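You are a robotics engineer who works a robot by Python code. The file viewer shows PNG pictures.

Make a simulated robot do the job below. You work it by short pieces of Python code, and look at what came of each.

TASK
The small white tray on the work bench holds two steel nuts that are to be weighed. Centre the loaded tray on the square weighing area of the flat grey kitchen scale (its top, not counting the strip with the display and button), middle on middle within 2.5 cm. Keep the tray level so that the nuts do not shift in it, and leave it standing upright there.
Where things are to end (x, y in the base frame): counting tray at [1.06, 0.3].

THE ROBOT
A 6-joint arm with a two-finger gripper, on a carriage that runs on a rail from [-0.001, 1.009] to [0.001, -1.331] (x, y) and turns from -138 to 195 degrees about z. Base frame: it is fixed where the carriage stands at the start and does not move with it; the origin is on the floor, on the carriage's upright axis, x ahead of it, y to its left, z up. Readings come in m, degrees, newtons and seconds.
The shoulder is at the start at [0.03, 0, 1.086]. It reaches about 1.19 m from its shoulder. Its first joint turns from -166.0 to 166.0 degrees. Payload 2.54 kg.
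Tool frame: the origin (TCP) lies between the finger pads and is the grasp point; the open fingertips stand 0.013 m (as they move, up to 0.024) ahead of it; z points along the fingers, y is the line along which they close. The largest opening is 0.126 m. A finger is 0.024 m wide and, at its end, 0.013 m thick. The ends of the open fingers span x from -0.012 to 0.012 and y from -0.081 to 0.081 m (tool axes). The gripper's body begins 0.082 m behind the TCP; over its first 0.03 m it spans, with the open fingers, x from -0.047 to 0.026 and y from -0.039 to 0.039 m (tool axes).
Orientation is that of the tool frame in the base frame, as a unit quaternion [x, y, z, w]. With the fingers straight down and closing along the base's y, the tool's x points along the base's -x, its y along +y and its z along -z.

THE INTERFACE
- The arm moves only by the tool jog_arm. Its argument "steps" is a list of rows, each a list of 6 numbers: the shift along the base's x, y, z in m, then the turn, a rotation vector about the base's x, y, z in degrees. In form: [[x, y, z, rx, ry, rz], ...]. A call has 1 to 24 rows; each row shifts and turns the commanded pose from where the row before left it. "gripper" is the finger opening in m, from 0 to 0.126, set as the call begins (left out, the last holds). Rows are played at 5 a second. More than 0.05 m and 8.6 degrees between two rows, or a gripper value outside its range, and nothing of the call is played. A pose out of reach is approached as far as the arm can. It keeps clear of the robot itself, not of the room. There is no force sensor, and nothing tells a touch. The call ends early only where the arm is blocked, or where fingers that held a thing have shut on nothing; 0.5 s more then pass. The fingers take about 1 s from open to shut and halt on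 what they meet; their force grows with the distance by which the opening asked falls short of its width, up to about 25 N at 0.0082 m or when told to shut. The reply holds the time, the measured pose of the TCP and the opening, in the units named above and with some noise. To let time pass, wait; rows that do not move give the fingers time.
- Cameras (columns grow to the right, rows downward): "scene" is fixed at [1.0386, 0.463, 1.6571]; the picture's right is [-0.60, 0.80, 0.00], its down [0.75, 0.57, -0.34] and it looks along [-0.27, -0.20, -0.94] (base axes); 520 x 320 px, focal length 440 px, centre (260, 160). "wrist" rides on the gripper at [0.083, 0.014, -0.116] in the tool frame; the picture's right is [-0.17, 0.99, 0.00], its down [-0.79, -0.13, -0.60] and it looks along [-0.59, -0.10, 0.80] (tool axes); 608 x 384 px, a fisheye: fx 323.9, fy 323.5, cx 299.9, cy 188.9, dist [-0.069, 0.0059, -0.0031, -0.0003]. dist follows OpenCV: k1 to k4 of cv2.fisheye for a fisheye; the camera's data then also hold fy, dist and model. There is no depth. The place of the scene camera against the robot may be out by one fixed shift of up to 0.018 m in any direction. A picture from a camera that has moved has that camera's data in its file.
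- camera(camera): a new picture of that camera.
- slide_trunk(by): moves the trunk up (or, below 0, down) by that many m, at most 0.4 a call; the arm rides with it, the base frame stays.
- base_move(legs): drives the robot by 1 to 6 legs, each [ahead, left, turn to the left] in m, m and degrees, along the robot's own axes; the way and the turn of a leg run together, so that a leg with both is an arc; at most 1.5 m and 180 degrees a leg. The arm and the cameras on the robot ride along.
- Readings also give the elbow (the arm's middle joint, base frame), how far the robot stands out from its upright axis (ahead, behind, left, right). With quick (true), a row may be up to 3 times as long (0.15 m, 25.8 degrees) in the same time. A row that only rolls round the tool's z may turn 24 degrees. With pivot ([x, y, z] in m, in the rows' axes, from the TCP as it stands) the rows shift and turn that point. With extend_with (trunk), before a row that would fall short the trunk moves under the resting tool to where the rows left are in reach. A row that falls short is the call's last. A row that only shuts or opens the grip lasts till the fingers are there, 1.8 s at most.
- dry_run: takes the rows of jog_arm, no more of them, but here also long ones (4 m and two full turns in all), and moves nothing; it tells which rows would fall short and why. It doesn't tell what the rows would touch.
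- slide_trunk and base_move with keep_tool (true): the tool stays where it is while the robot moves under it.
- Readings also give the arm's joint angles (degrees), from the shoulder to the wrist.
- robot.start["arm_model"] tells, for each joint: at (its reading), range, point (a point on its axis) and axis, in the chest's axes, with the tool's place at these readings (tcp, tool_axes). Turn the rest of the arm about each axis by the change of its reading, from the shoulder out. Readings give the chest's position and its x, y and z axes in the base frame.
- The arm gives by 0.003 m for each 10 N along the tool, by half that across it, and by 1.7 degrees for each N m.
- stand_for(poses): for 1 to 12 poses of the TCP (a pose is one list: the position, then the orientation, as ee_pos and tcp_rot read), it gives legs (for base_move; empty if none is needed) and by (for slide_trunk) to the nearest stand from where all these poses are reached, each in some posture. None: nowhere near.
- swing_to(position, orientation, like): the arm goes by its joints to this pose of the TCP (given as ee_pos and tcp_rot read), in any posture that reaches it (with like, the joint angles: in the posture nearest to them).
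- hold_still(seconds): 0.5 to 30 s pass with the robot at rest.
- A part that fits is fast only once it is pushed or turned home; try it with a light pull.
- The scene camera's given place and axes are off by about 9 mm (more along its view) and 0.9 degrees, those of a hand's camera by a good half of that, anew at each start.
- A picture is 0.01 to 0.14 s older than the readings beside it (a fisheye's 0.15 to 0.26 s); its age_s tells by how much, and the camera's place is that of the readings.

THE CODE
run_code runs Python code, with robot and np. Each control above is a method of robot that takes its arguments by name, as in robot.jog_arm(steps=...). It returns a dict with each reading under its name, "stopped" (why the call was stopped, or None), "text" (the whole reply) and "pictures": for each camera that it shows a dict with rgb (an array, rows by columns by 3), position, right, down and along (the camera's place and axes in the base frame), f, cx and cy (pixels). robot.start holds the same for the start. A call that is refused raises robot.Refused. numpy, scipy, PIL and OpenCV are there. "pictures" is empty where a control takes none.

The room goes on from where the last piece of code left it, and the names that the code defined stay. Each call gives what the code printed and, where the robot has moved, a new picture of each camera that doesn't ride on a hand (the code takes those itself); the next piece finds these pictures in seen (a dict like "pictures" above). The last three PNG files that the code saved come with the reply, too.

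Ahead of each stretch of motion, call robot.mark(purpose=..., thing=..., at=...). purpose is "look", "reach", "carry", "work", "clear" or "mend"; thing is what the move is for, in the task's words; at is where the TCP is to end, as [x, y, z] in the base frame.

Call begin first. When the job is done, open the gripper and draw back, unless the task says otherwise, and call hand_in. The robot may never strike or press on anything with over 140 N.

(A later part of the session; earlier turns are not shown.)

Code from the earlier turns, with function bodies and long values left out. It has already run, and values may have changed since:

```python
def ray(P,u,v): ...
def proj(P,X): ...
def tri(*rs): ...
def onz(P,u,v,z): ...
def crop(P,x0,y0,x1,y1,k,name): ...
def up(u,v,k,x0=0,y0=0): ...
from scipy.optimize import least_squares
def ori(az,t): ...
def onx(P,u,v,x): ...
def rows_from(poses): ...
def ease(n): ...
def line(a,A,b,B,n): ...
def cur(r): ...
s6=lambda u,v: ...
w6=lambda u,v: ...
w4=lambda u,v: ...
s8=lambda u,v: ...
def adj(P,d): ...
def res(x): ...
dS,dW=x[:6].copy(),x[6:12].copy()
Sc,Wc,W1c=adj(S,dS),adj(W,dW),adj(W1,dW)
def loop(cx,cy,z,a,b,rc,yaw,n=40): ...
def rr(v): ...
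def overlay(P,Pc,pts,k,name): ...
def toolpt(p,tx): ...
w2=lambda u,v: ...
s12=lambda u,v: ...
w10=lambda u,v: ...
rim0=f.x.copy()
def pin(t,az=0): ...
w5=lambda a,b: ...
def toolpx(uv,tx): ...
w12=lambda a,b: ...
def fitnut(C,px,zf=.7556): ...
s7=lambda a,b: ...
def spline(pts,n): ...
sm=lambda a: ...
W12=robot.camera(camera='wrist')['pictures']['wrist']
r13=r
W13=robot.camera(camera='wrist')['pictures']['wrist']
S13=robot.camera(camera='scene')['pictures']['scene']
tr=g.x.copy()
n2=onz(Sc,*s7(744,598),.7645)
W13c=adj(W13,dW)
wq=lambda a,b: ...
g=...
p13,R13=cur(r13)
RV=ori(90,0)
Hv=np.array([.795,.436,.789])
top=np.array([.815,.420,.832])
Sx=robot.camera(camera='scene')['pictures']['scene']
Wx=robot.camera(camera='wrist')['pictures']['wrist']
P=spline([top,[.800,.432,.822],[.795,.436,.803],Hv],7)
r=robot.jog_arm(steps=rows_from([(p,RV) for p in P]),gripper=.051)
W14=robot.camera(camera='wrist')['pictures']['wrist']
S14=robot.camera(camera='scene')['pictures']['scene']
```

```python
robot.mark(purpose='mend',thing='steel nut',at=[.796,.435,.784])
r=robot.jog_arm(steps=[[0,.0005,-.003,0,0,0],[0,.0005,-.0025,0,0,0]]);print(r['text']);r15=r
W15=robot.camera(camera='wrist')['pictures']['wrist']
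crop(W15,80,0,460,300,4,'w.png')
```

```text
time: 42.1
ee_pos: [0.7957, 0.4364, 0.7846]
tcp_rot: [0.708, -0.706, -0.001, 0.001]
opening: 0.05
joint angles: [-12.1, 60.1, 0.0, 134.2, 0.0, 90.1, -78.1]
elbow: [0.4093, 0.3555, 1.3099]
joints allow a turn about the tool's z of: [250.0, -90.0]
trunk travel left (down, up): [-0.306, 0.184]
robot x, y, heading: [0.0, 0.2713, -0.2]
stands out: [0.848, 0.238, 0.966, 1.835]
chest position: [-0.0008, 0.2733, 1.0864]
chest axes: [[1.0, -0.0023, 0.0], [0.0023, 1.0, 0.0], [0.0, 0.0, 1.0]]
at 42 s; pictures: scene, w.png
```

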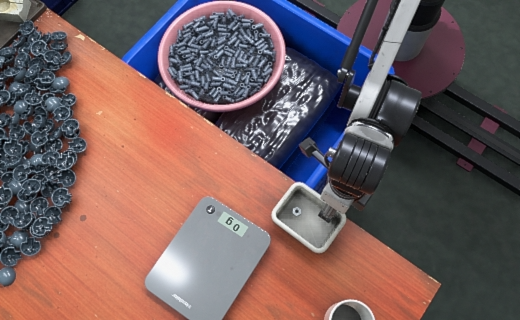

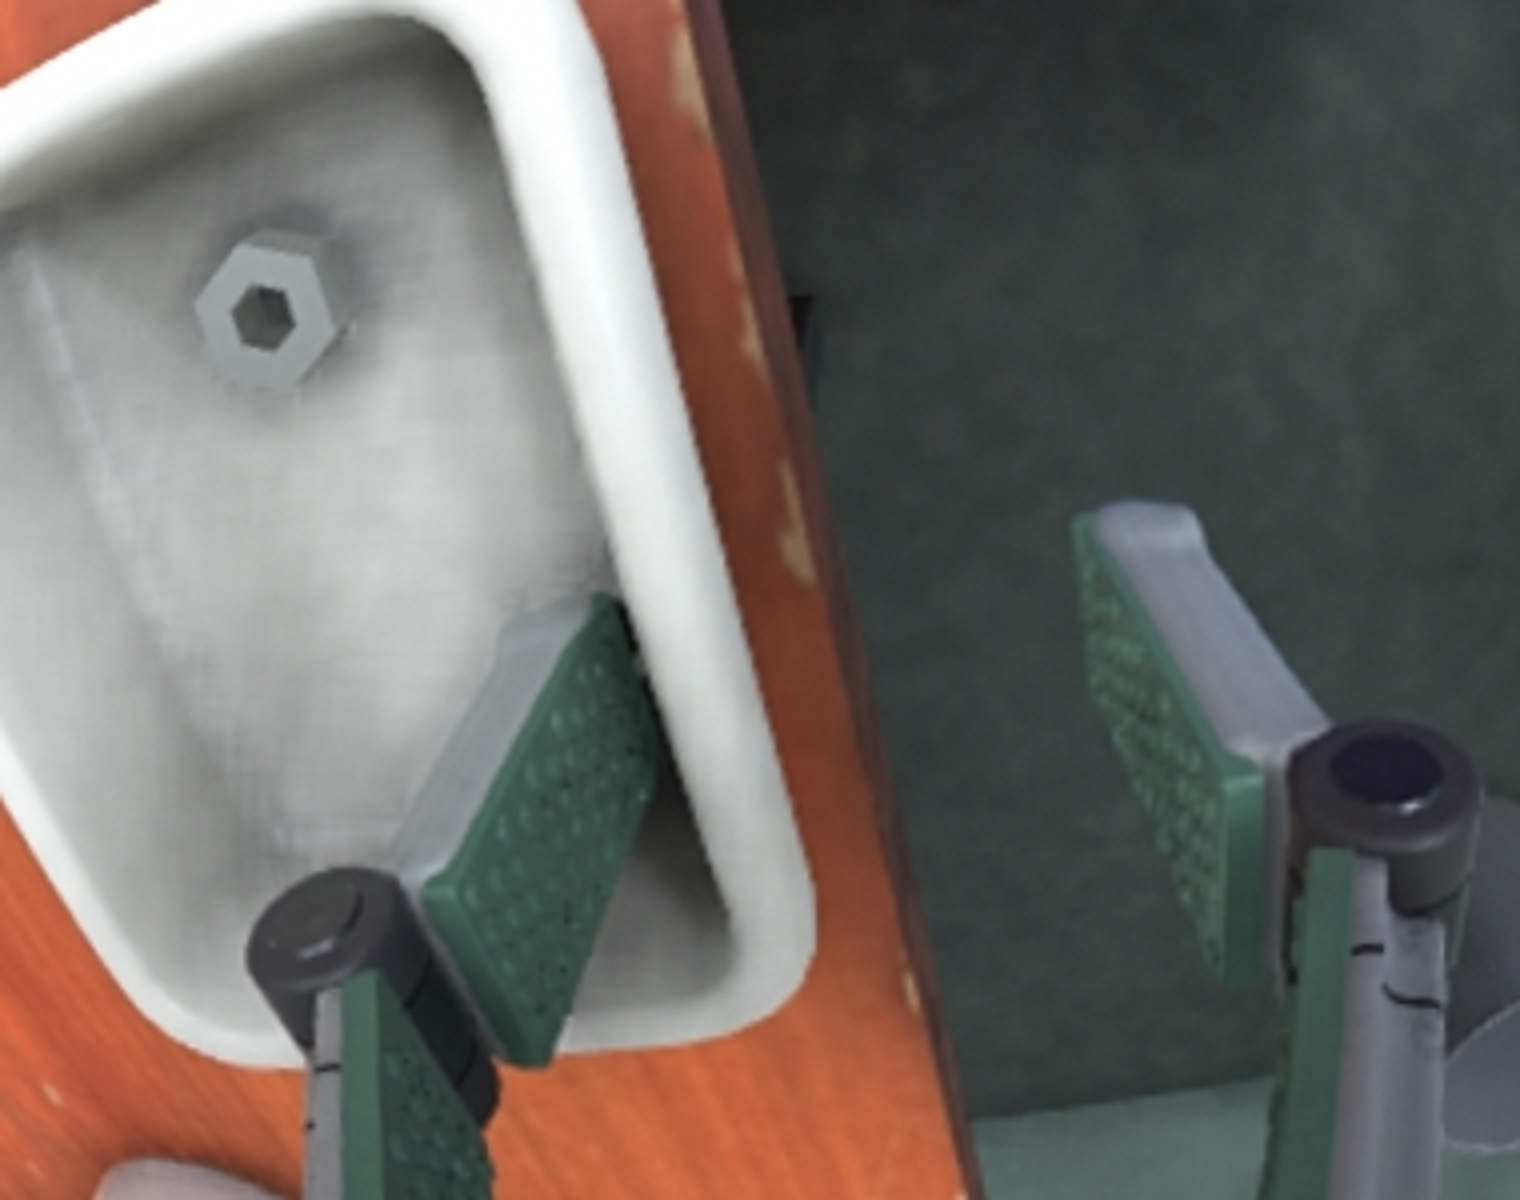

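```python
print(W14['position'],W15['position'])
zc=.7835
for i in range(3):
    r=robot.jog_arm(steps=[[0,0,-.0018,0,0,0],[0]*6]);zc-=.0018
    Wk=robot.camera(camera='wrist')['pictures']['wrist']
    print(round(zc,4),r['ee_pos'],Wk['position'][2]-.1171,r['chest axes'][0],r['opening'],r['elbow'])
    if r['chest axes'][0][2]>=.00015 or r['ee_pos'][2]-zc>.0012: break
r16=r;crop(Wk,80,0,460,300,4,'w.png')
```

```text
[0.7831 0.3527 0.9043] [0.7832 0.3548 0.9007]
0.7817 [0.7956, 0.4366, 0.7841] 0.7822 [1.0, -0.0023, 0.0004] 0.0502 [0.4077, 0.3553, 1.3101]
at 43 s; pictures: scene, w.png
```

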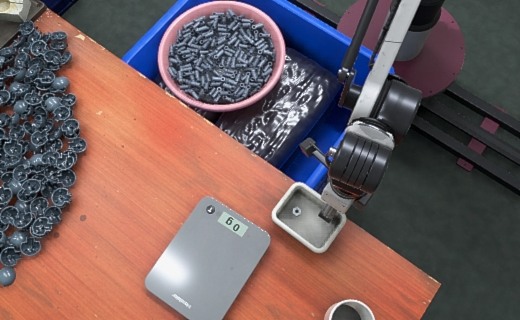

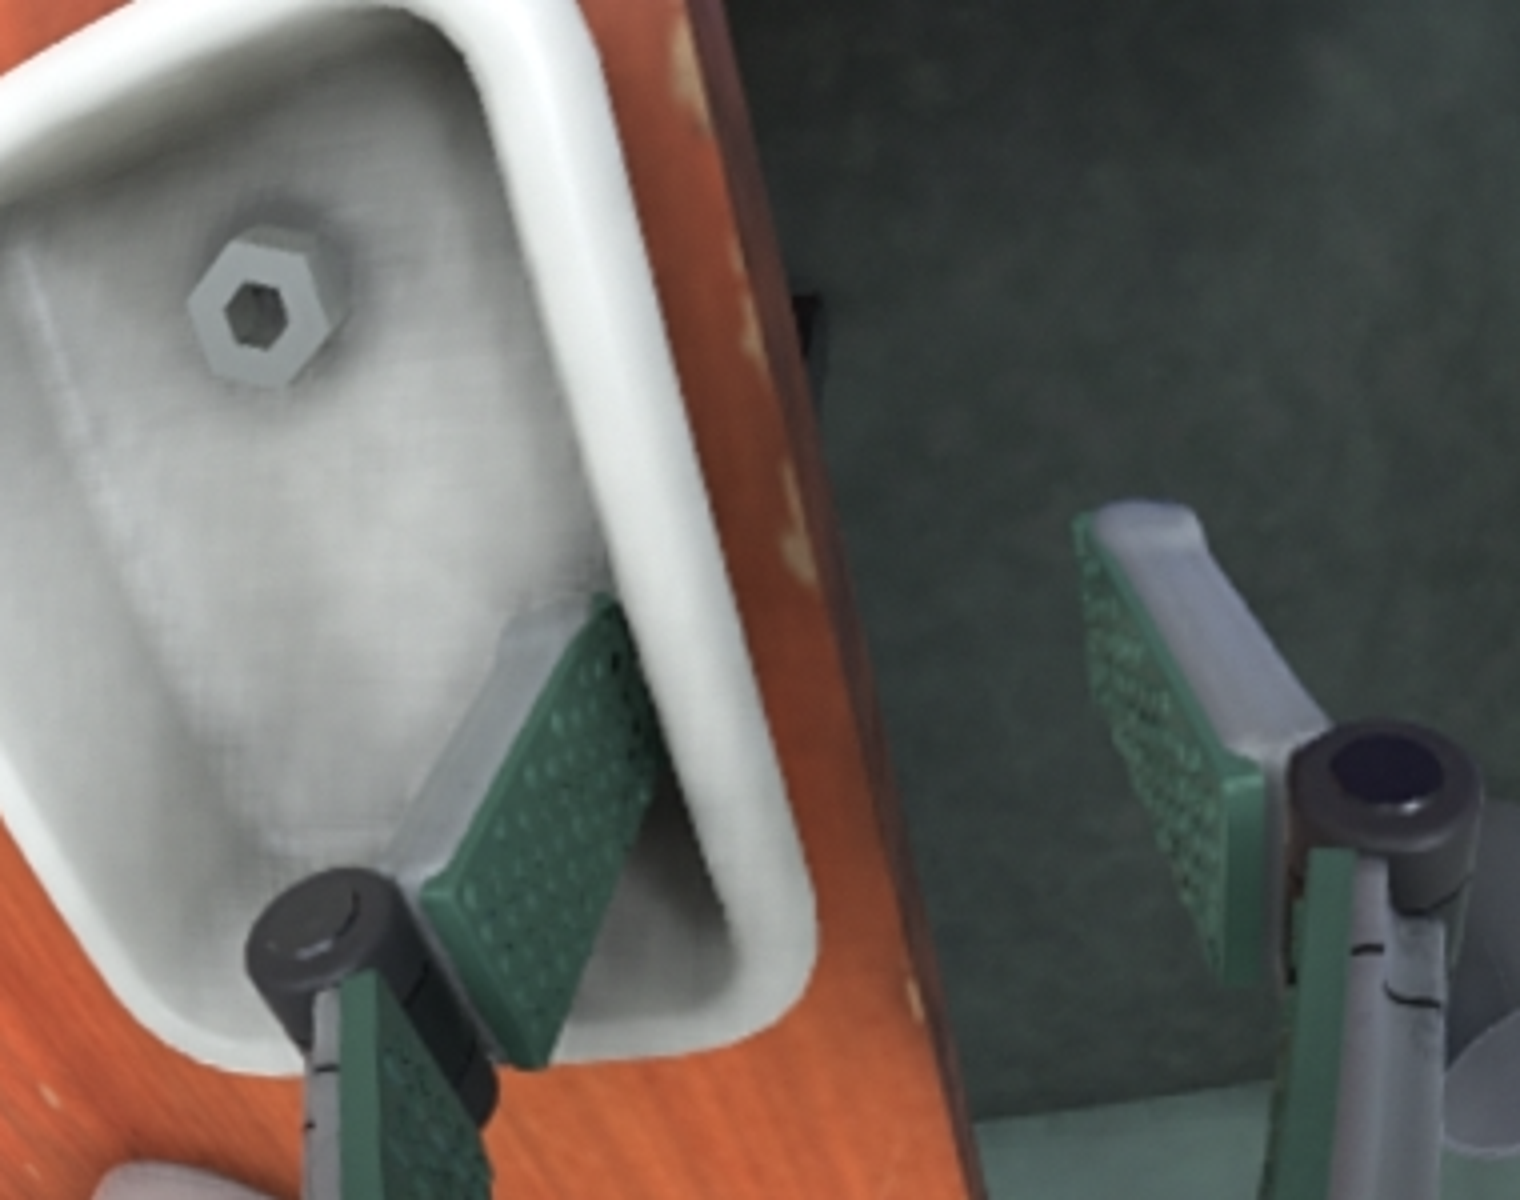

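```python
robot.mark(purpose='mend',thing='steel nut',at=[.824,.435,.784])
r=robot.jog_arm(steps=[[.001,0,.0007,0,0,0],[.003,-.0003,0,0,0,0],[.004,-.0003,0,0,0,0],[.002,0,0,0,0,0]]);print(r['text'])
W17=robot.camera(camera='wrist')['pictures']['wrist'];S17=robot.camera(camera='scene')['pictures']['scene']
crop(W17,80,0,460,300,4,'w.png');crop(S17,220,130,380,270,7,'s.png')
```

```text
time: 44.0
ee_pos: [0.8052, 0.4369, 0.7839]
tcp_rot: [0.708, -0.707, 0.0, 0.0]
opening: 0.0502
joint angles: [-12.0, 61.1, 0.0, 133.1, 0.0, 90.0, -78.2]
elbow: [0.4126, 0.3562, 1.2984]
joints allow a turn about the tool's z of: [250.0, -90.0]
trunk travel left (down, up): [-0.306, 0.184]
robot x, y, heading: [0.0, 0.2713, -0.2]
stands out: [0.859, 0.238, 0.966, 1.835]
chest position: [-0.001, 0.2734, 1.0863]
chest axes: [[1.0, -0.0022, 0.0002], [0.0022, 1.0, 0.0], [-0.0002, 0.0, 1.0]]
at 44 s; pictures: scene, w.png, s.png
```

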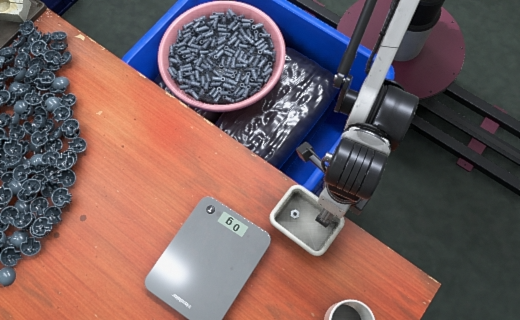

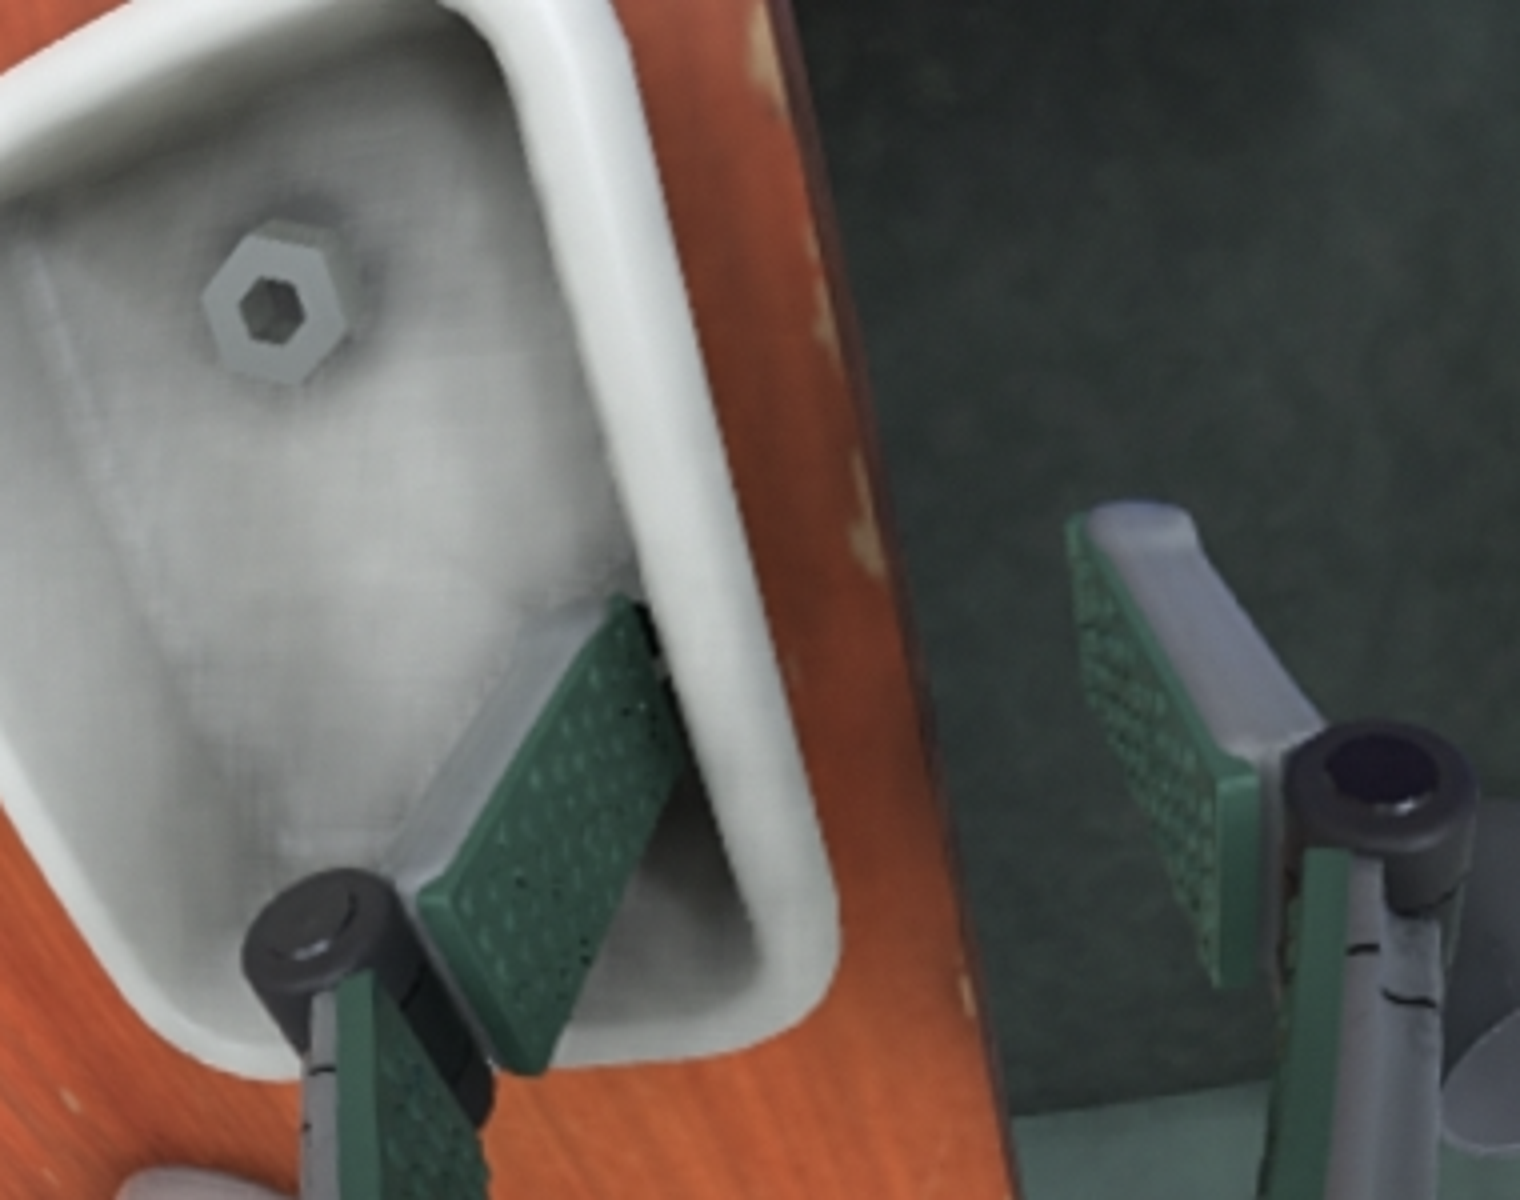

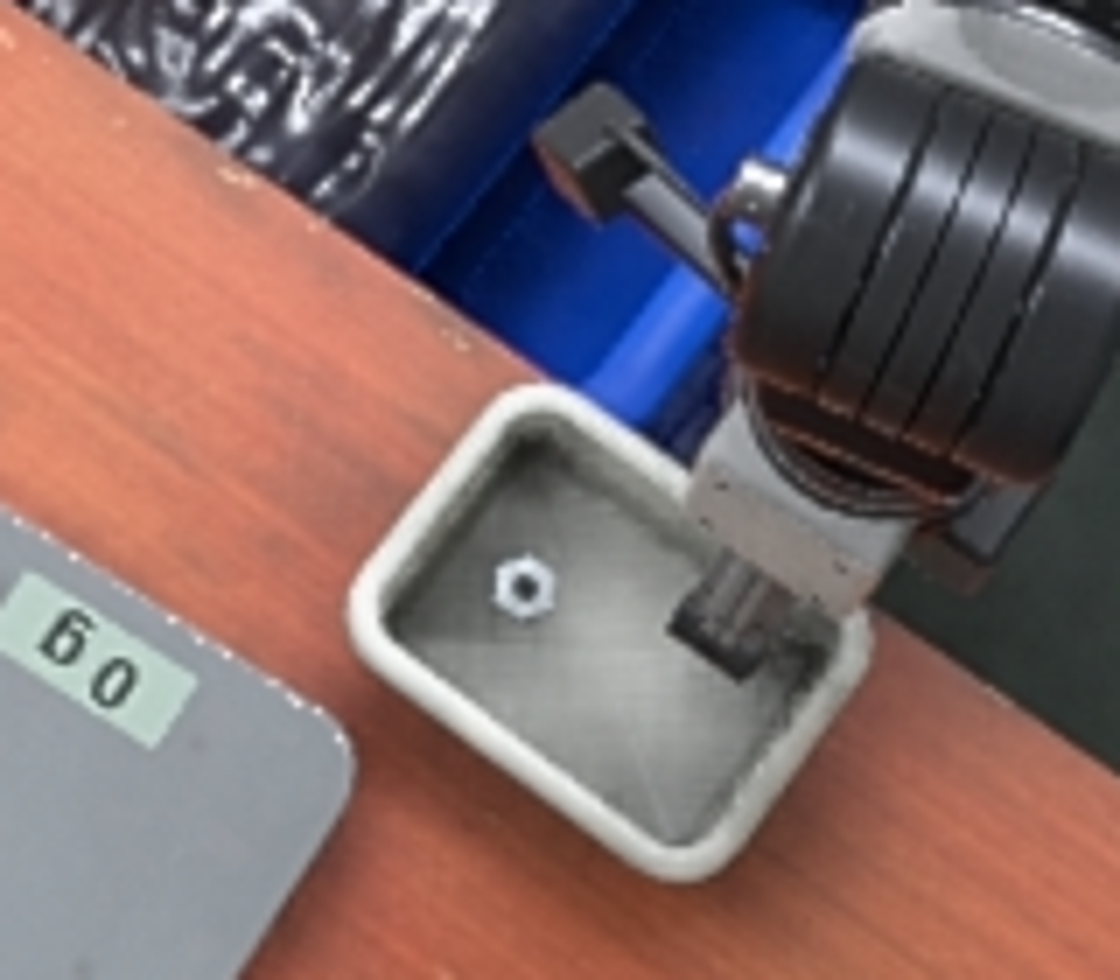

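```python
r=robot.jog_arm(steps=[[0,0,.0012,0,0,0],[.002,0,0,0,0,0],[.003,0,0,0,0,0],[.002,0,0,0,0,0]]);print(r['text'])
W18=robot.camera(camera='wrist')['pictures']['wrist'];S18=robot.camera(camera='scene')['pictures']['scene']
crop(W18,80,0,460,300,4,'w.png');crop(S18,220,130,380,270,7,'s.png')
```

```text
time: 45.1
ee_pos: [0.8129, 0.4359, 0.785]
tcp_rot: [0.708, -0.707, 0.0, 0.0]
opening: 0.0497
joint angles: [-11.9, 61.7, 0.0, 132.2, 0.0, 90.0, -78.3]
elbow: [0.4147, 0.3524, 1.2977]
joints allow a turn about the tool's z of: [250.0, -90.0]
trunk travel left (down, up): [-0.306, 0.184]
robot x, y, heading: [0.0, 0.2713, -0.2]
stands out: [0.865, 0.238, 0.966, 1.835]
chest position: [-0.001, 0.2733, 1.0864]
chest axes: [[1.0, -0.0023, 0.0002], [0.0023, 1.0, 0.0], [-0.0002, 0.0, 1.0]]
at 45 s; pictures: scene, w.png, s.png
```

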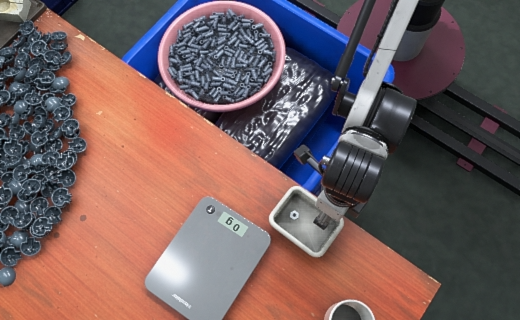

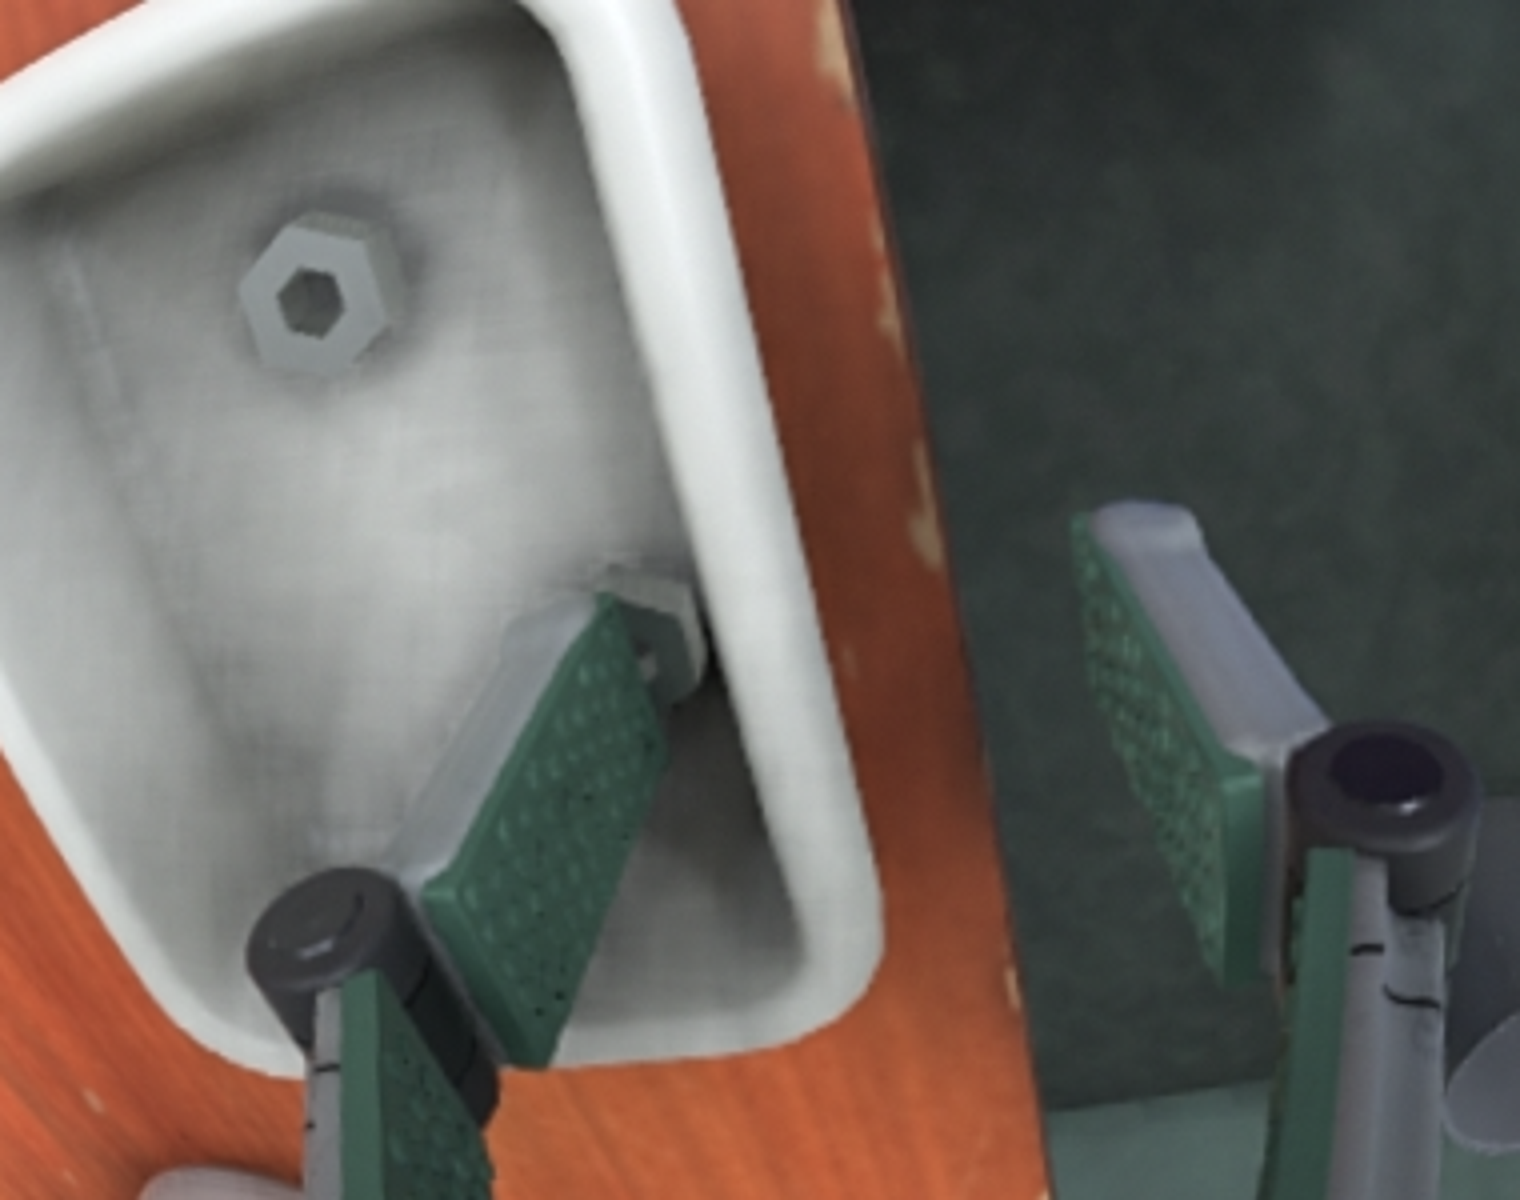

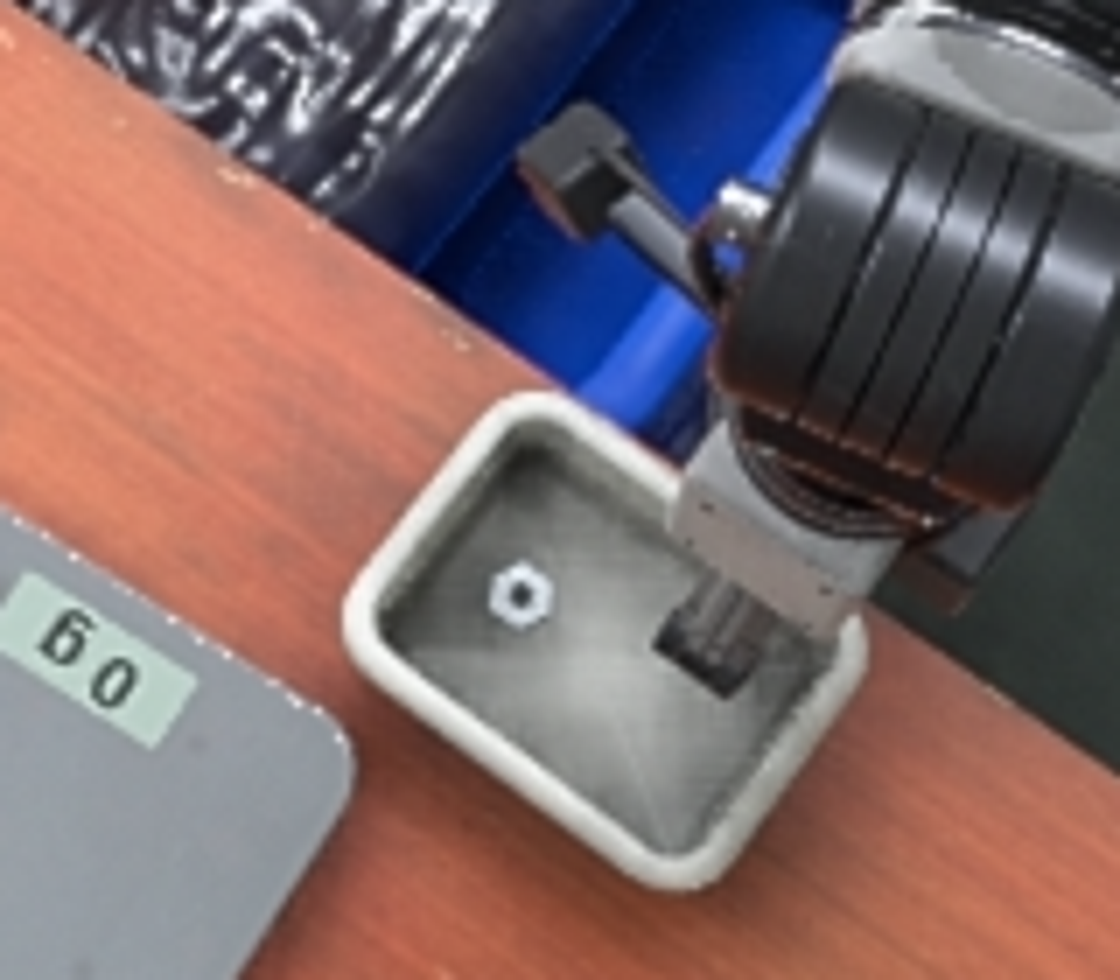

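```python
r=robot.jog_arm(steps=[[.002,0,-.0002,0,0,0],[.003,0,0,0,0,0],[.002,0,0,0,0,0]]);print(r['text'])
W19=robot.camera(camera='wrist')['pictures']['wrist'];S19=robot.camera(camera='scene')['pictures']['scene']
crop(W19,80,0,460,300,4,'w.png');crop(S19,220,130,380,270,7,'s.png')
```

```text
time: 46.0
ee_pos: [0.8193, 0.436, 0.784]
tcp_rot: [0.708, -0.707, 0.0, 0.0]
opening: 0.0502
joint angles: [-11.8, 62.5, 0.0, 131.3, 0.0, 90.0, -78.4]
elbow: [0.4168, 0.3536, 1.2945]
joints allow a turn about the tool's z of: [250.0, -90.0]
trunk travel left (down, up): [-0.306, 0.184]
robot x, y, heading: [0.0, 0.2713, -0.2]
stands out: [0.873, 0.237, 0.966, 1.835]
chest position: [-0.001, 0.2733, 1.0864]
chest axes: [[1.0, -0.0023, 0.0002], [0.0023, 1.0, 0.0], [-0.0002, 0.0, 1.0]]
at 46 s; pictures: scene, w.png, s.png
```

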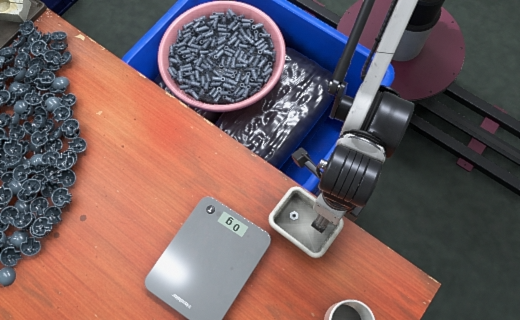

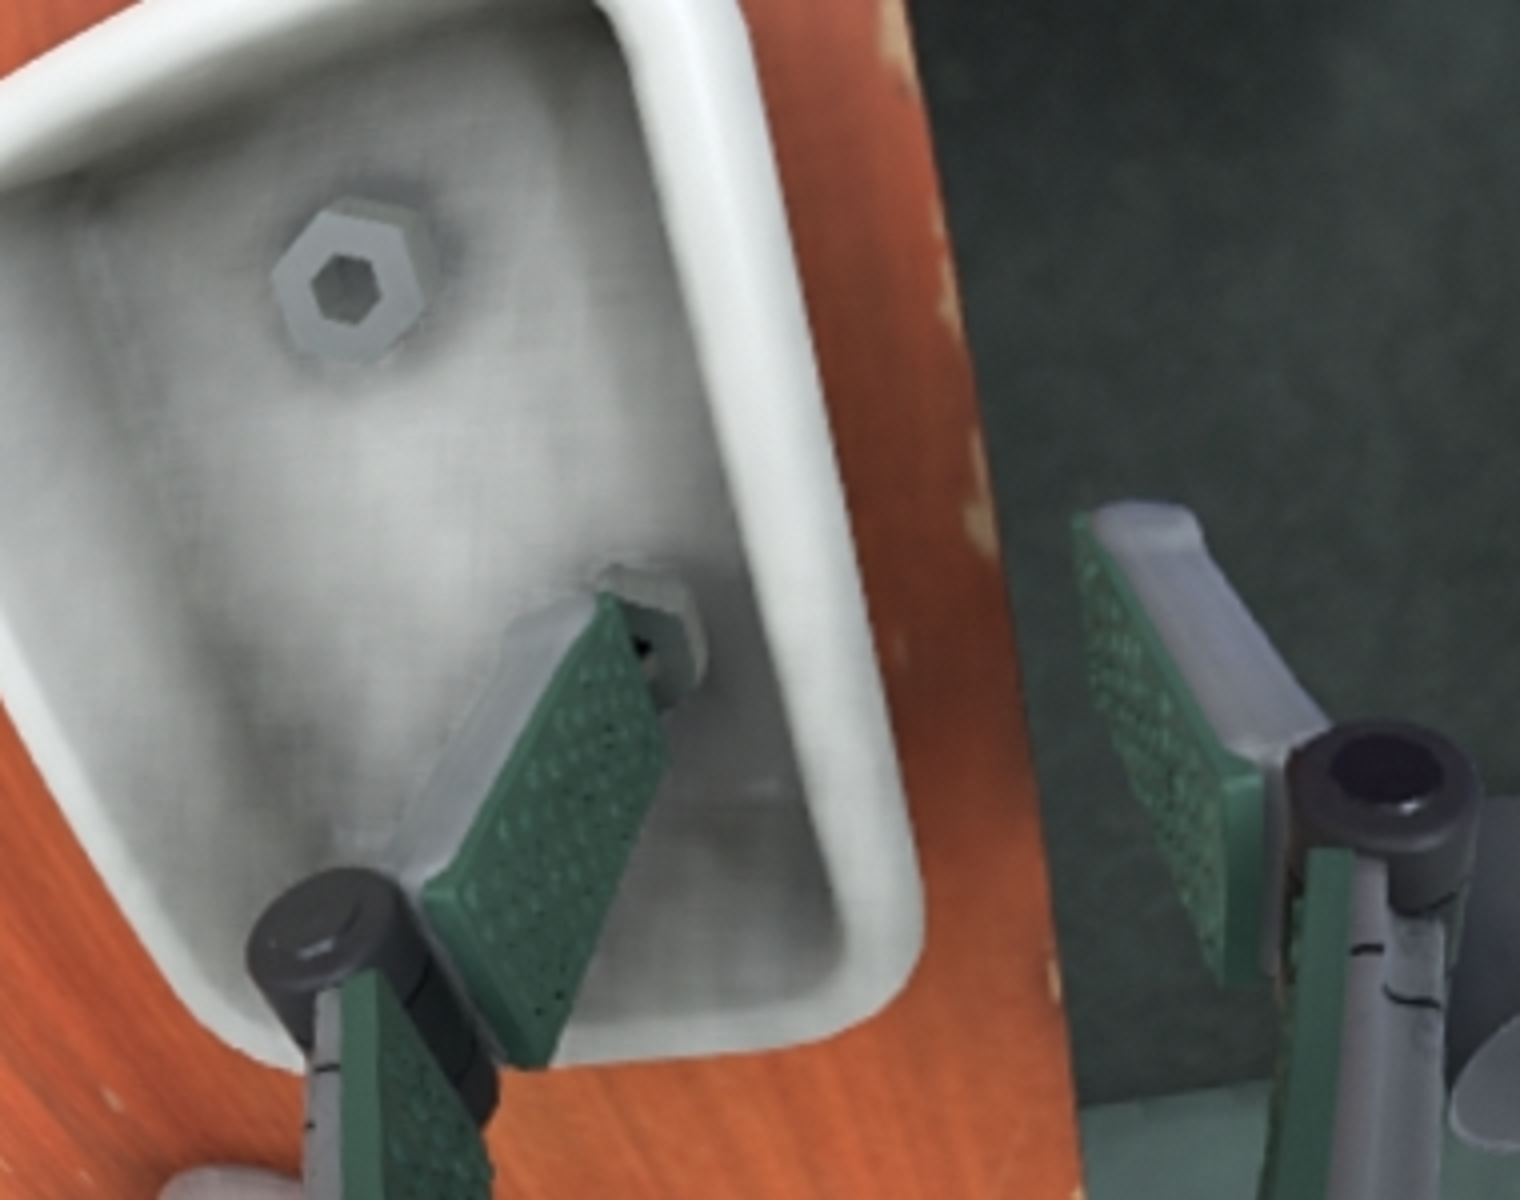

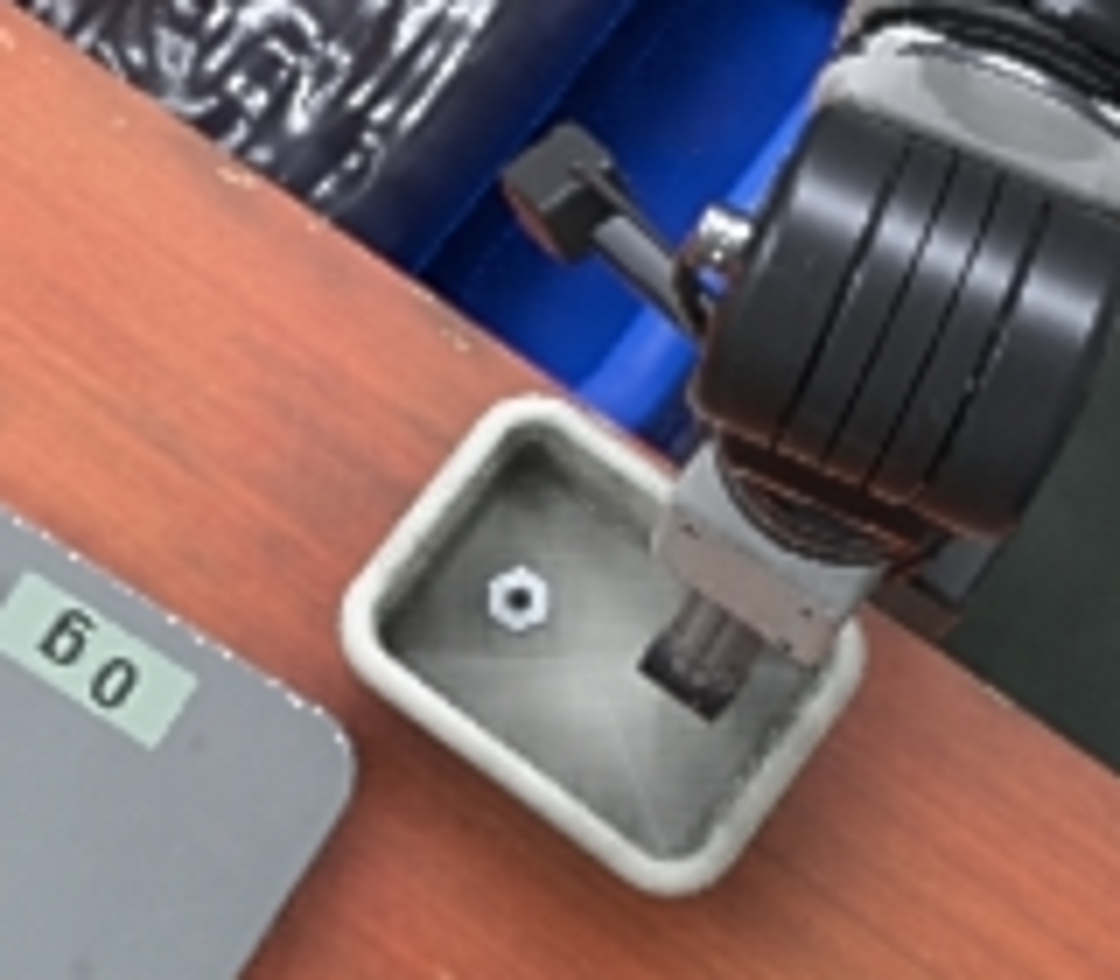

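```python
wr=lambda a,b:up(a,b,4,80,0);C=adj(W19,dW)
a1=onz(C,*wr(346,289),.7655);a2=onz(C,*wr(627,650),.7655);print(a1,a2)
dx=float(np.clip(a1[0]-a2[0]+.001,0,.022));print(dx)
st=np.diff(ease(8))*dx
r=robot.jog_arm(steps=[[float(s),0,.0001 if i==0 else 0,0,0,0] for i,s in enumerate(st)]);print(r['text']);r20=r
W20=robot.camera(camera='wrist')['pictures']['wrist'];S20=robot.camera(camera='scene')['pictures']['scene']
crop(W20,80,0,460,300,4,'w.png');crop(S20,220,130,380,270,7,'s.png')
```

```text
[0.86776137 0.38439512 0.7655    ] [0.84899187 0.43506848 0.7655    ]
0.019769501527535316
time: 47.9
ee_pos: [0.8394, 0.436, 0.7843]
tcp_rot: [0.708, -0.707, 0.0, 0.0]
opening: 0.0499
joint angles: [-11.5, 64.6, 0.0, 128.6, 0.0, 90.0, -78.8]
elbow: [0.424, 0.3533, 1.2788]
joints allow a turn about the tool's z of: [250.0, -90.0]
trunk travel left (down, up): [-0.306, 0.184]
robot x, y, heading: [0.0, 0.2713, -0.2]
stands out: [0.892, 0.238, 0.966, 1.835]
chest position: [-0.0009, 0.2734, 1.0863]
chest axes: [[1.0, -0.0023, 0.0001], [0.0023, 1.0, 0.0], [-0.0001, 0.0, 1.0]]
at 48 s; pictures: scene, w.png, s.png
```

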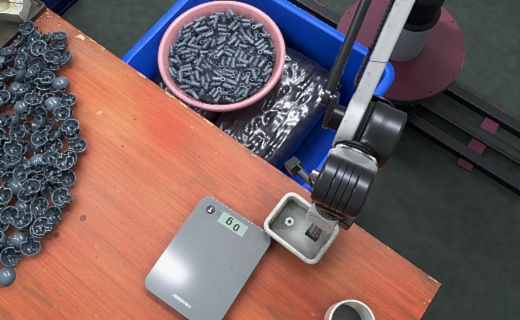

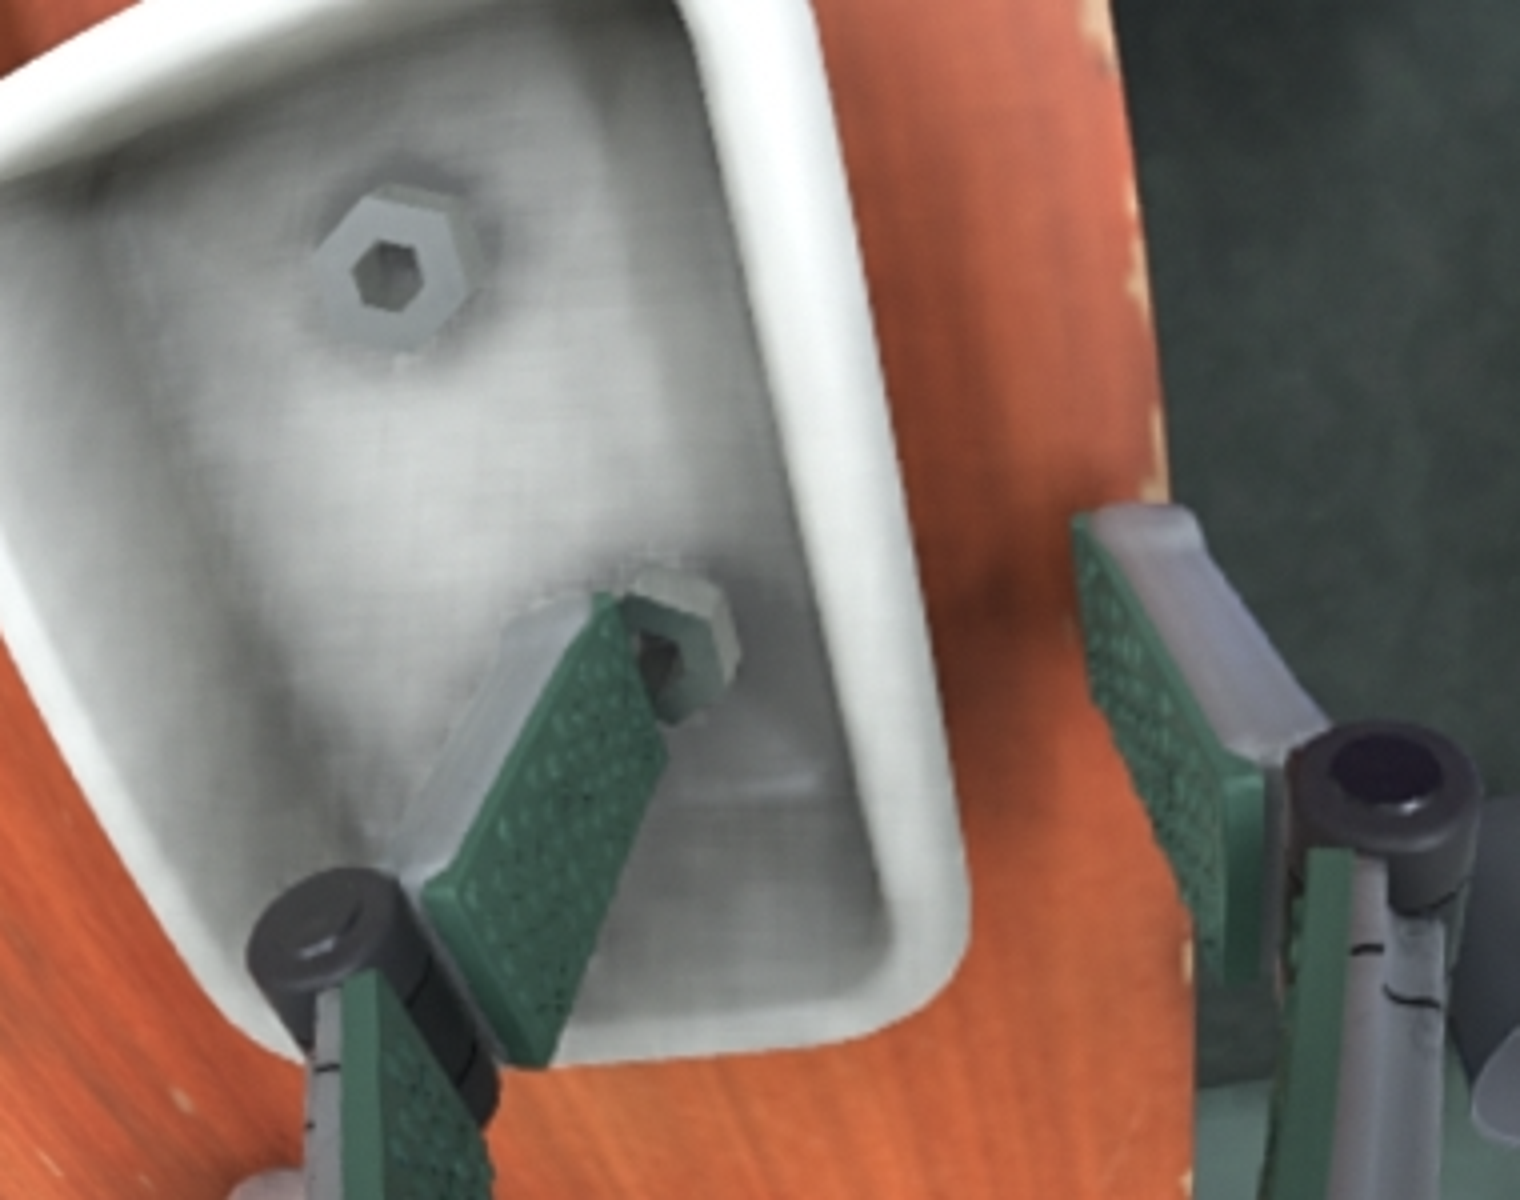

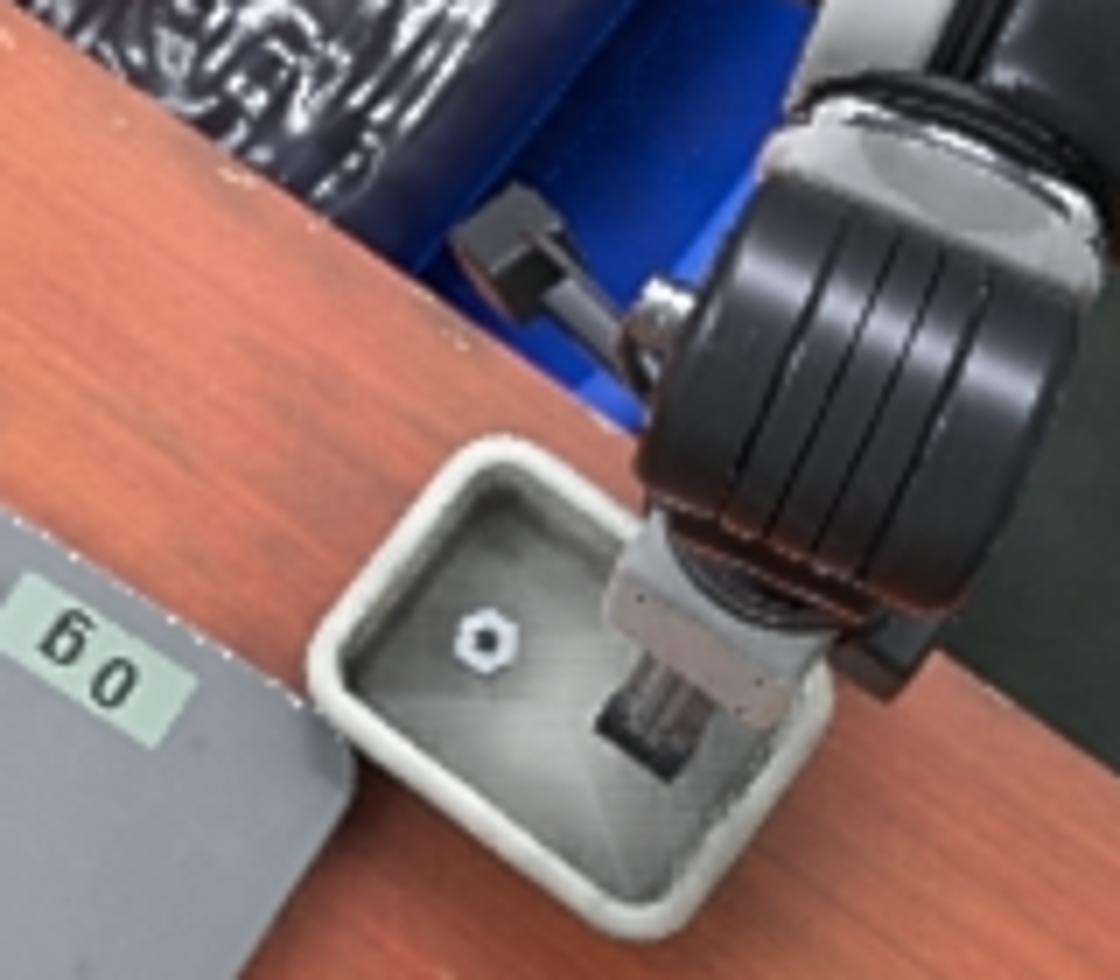

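```python
C=adj(W20,dW)
ed=[ray(C,*wr(*p)) for p in [(0,77),(140,0),(812,5),(865,300),(920,580),(970,900),(940,1005),(850,1040),(600,1066),(230,1020),(100,815),(0,632),(60,145),(740,240),(850,740),(700,1010)]]
g=least_squares(lambda v:rr(np.r_[v[0],v[1],v[3],rim0[3:6],v[2],rim0[7]]),[.88,.41,0,.789],x_scale=[.001,.001,.02,.001]);print(g.x,np.std(g.fun));trw=g.x.copy()
zz=.7645+g.x[3]-rim0[2]
a1=onz(C,*wr(388,275),zz);print(a1-[*trw[:2],0])
print([ (onz(C,*wr(*p),zz)[:2]-trw[:2]).round(4).tolist() for p in [(633,592),(707,619),(722,688),(670,725),(651,656)]])
ed=[ray(Sc,*s7(*p)) for p in [(307,665),(345,590),(420,490),(495,432),(590,475),(380,765),(540,885),(635,941),(730,865),(810,750),(560,848),(410,565)]]
g=least_squares(lambda v:rr(np.r_[v[0],v[1],rim0[2:6],v[2],rim0[7]]),[.88,.41,0],x_scale=[.001,.001,.02]);print(g.x,np.std(g.fun))
for n,p in [('in',(613,597)),('mid',(560,598)),('out',(503,628)),('out2',(495,660))]:print(n,toolpx(wr(*p),.011))
```

```text
[ 0.88347802  0.41305003 -0.00965885  0.78965808] 0.0007010663067946484
[-2.50596421e-04 -2.87736886e-02  7.65090255e-01]
[[-0.0169, 0.0151], [-0.0245, 0.0203], [-0.0239, 0.0299], [-0.0162, 0.0341], [-0.0166, 0.024]]
[8.82478643e-01 4.09721788e-01 2.48557182e-04] 0.0009414435409777029
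in [ 0.011  -0.0246  0.0107]
mid [ 0.011  -0.0314  0.0129]
out [ 0.011  -0.0373  0.0083]
out2 [ 0.011  -0.0364  0.0015]
at 48 s; pictures: none, as the robot has not moved
```

```python
robot.mark(purpose='mend',thing='steel nut',at=[.819,.436,.780])
r=robot.jog_arm(steps=[[0,0,.003,0,0,0],[-.006,0,.001,0,0,0],[-.009,0,0,0,0,0],[-.004,0,0,0,0,0],[-.0012,0,-.001,0,0,0],[0,0,-.003,0,0,0],[0,0,-.002,0,0,0],[0,0,-.001,0,0,0]]);print(r['text']);r21=r
W21=robot.camera(camera='wrist')['pictures']['wrist'];S21=robot.camera(camera='scene')['pictures']['scene']
crop(W21,80,0,460,300,4,'w.png');crop(S21,220,130,380,270,7,'s.png')
```

```text
time: 49.8
ee_pos: [0.8193, 0.4355, 0.7831]
tcp_rot: [0.707, -0.707, 0.002, -0.001]
opening: 0.051
joint angles: [-11.7, 62.5, 0.0, 131.6, -0.1, 89.8, -78.4]
elbow: [0.4195, 0.3495, 1.2938]
joints allow a turn about the tool's z of: [250.0, -90.0]
trunk travel left (down, up): [-0.306, 0.184]
robot x, y, heading: [0.0, 0.2713, -0.2]
stands out: [0.872, 0.238, 0.966, 1.835]
chest position: [-0.0011, 0.2733, 1.0864]
chest axes: [[1.0, -0.0022, 0.0003], [0.0022, 1.0, 0.0001], [-0.0003, -0.0001, 1.0]]
at 50 s; pictures: scene, w.png, s.png
```

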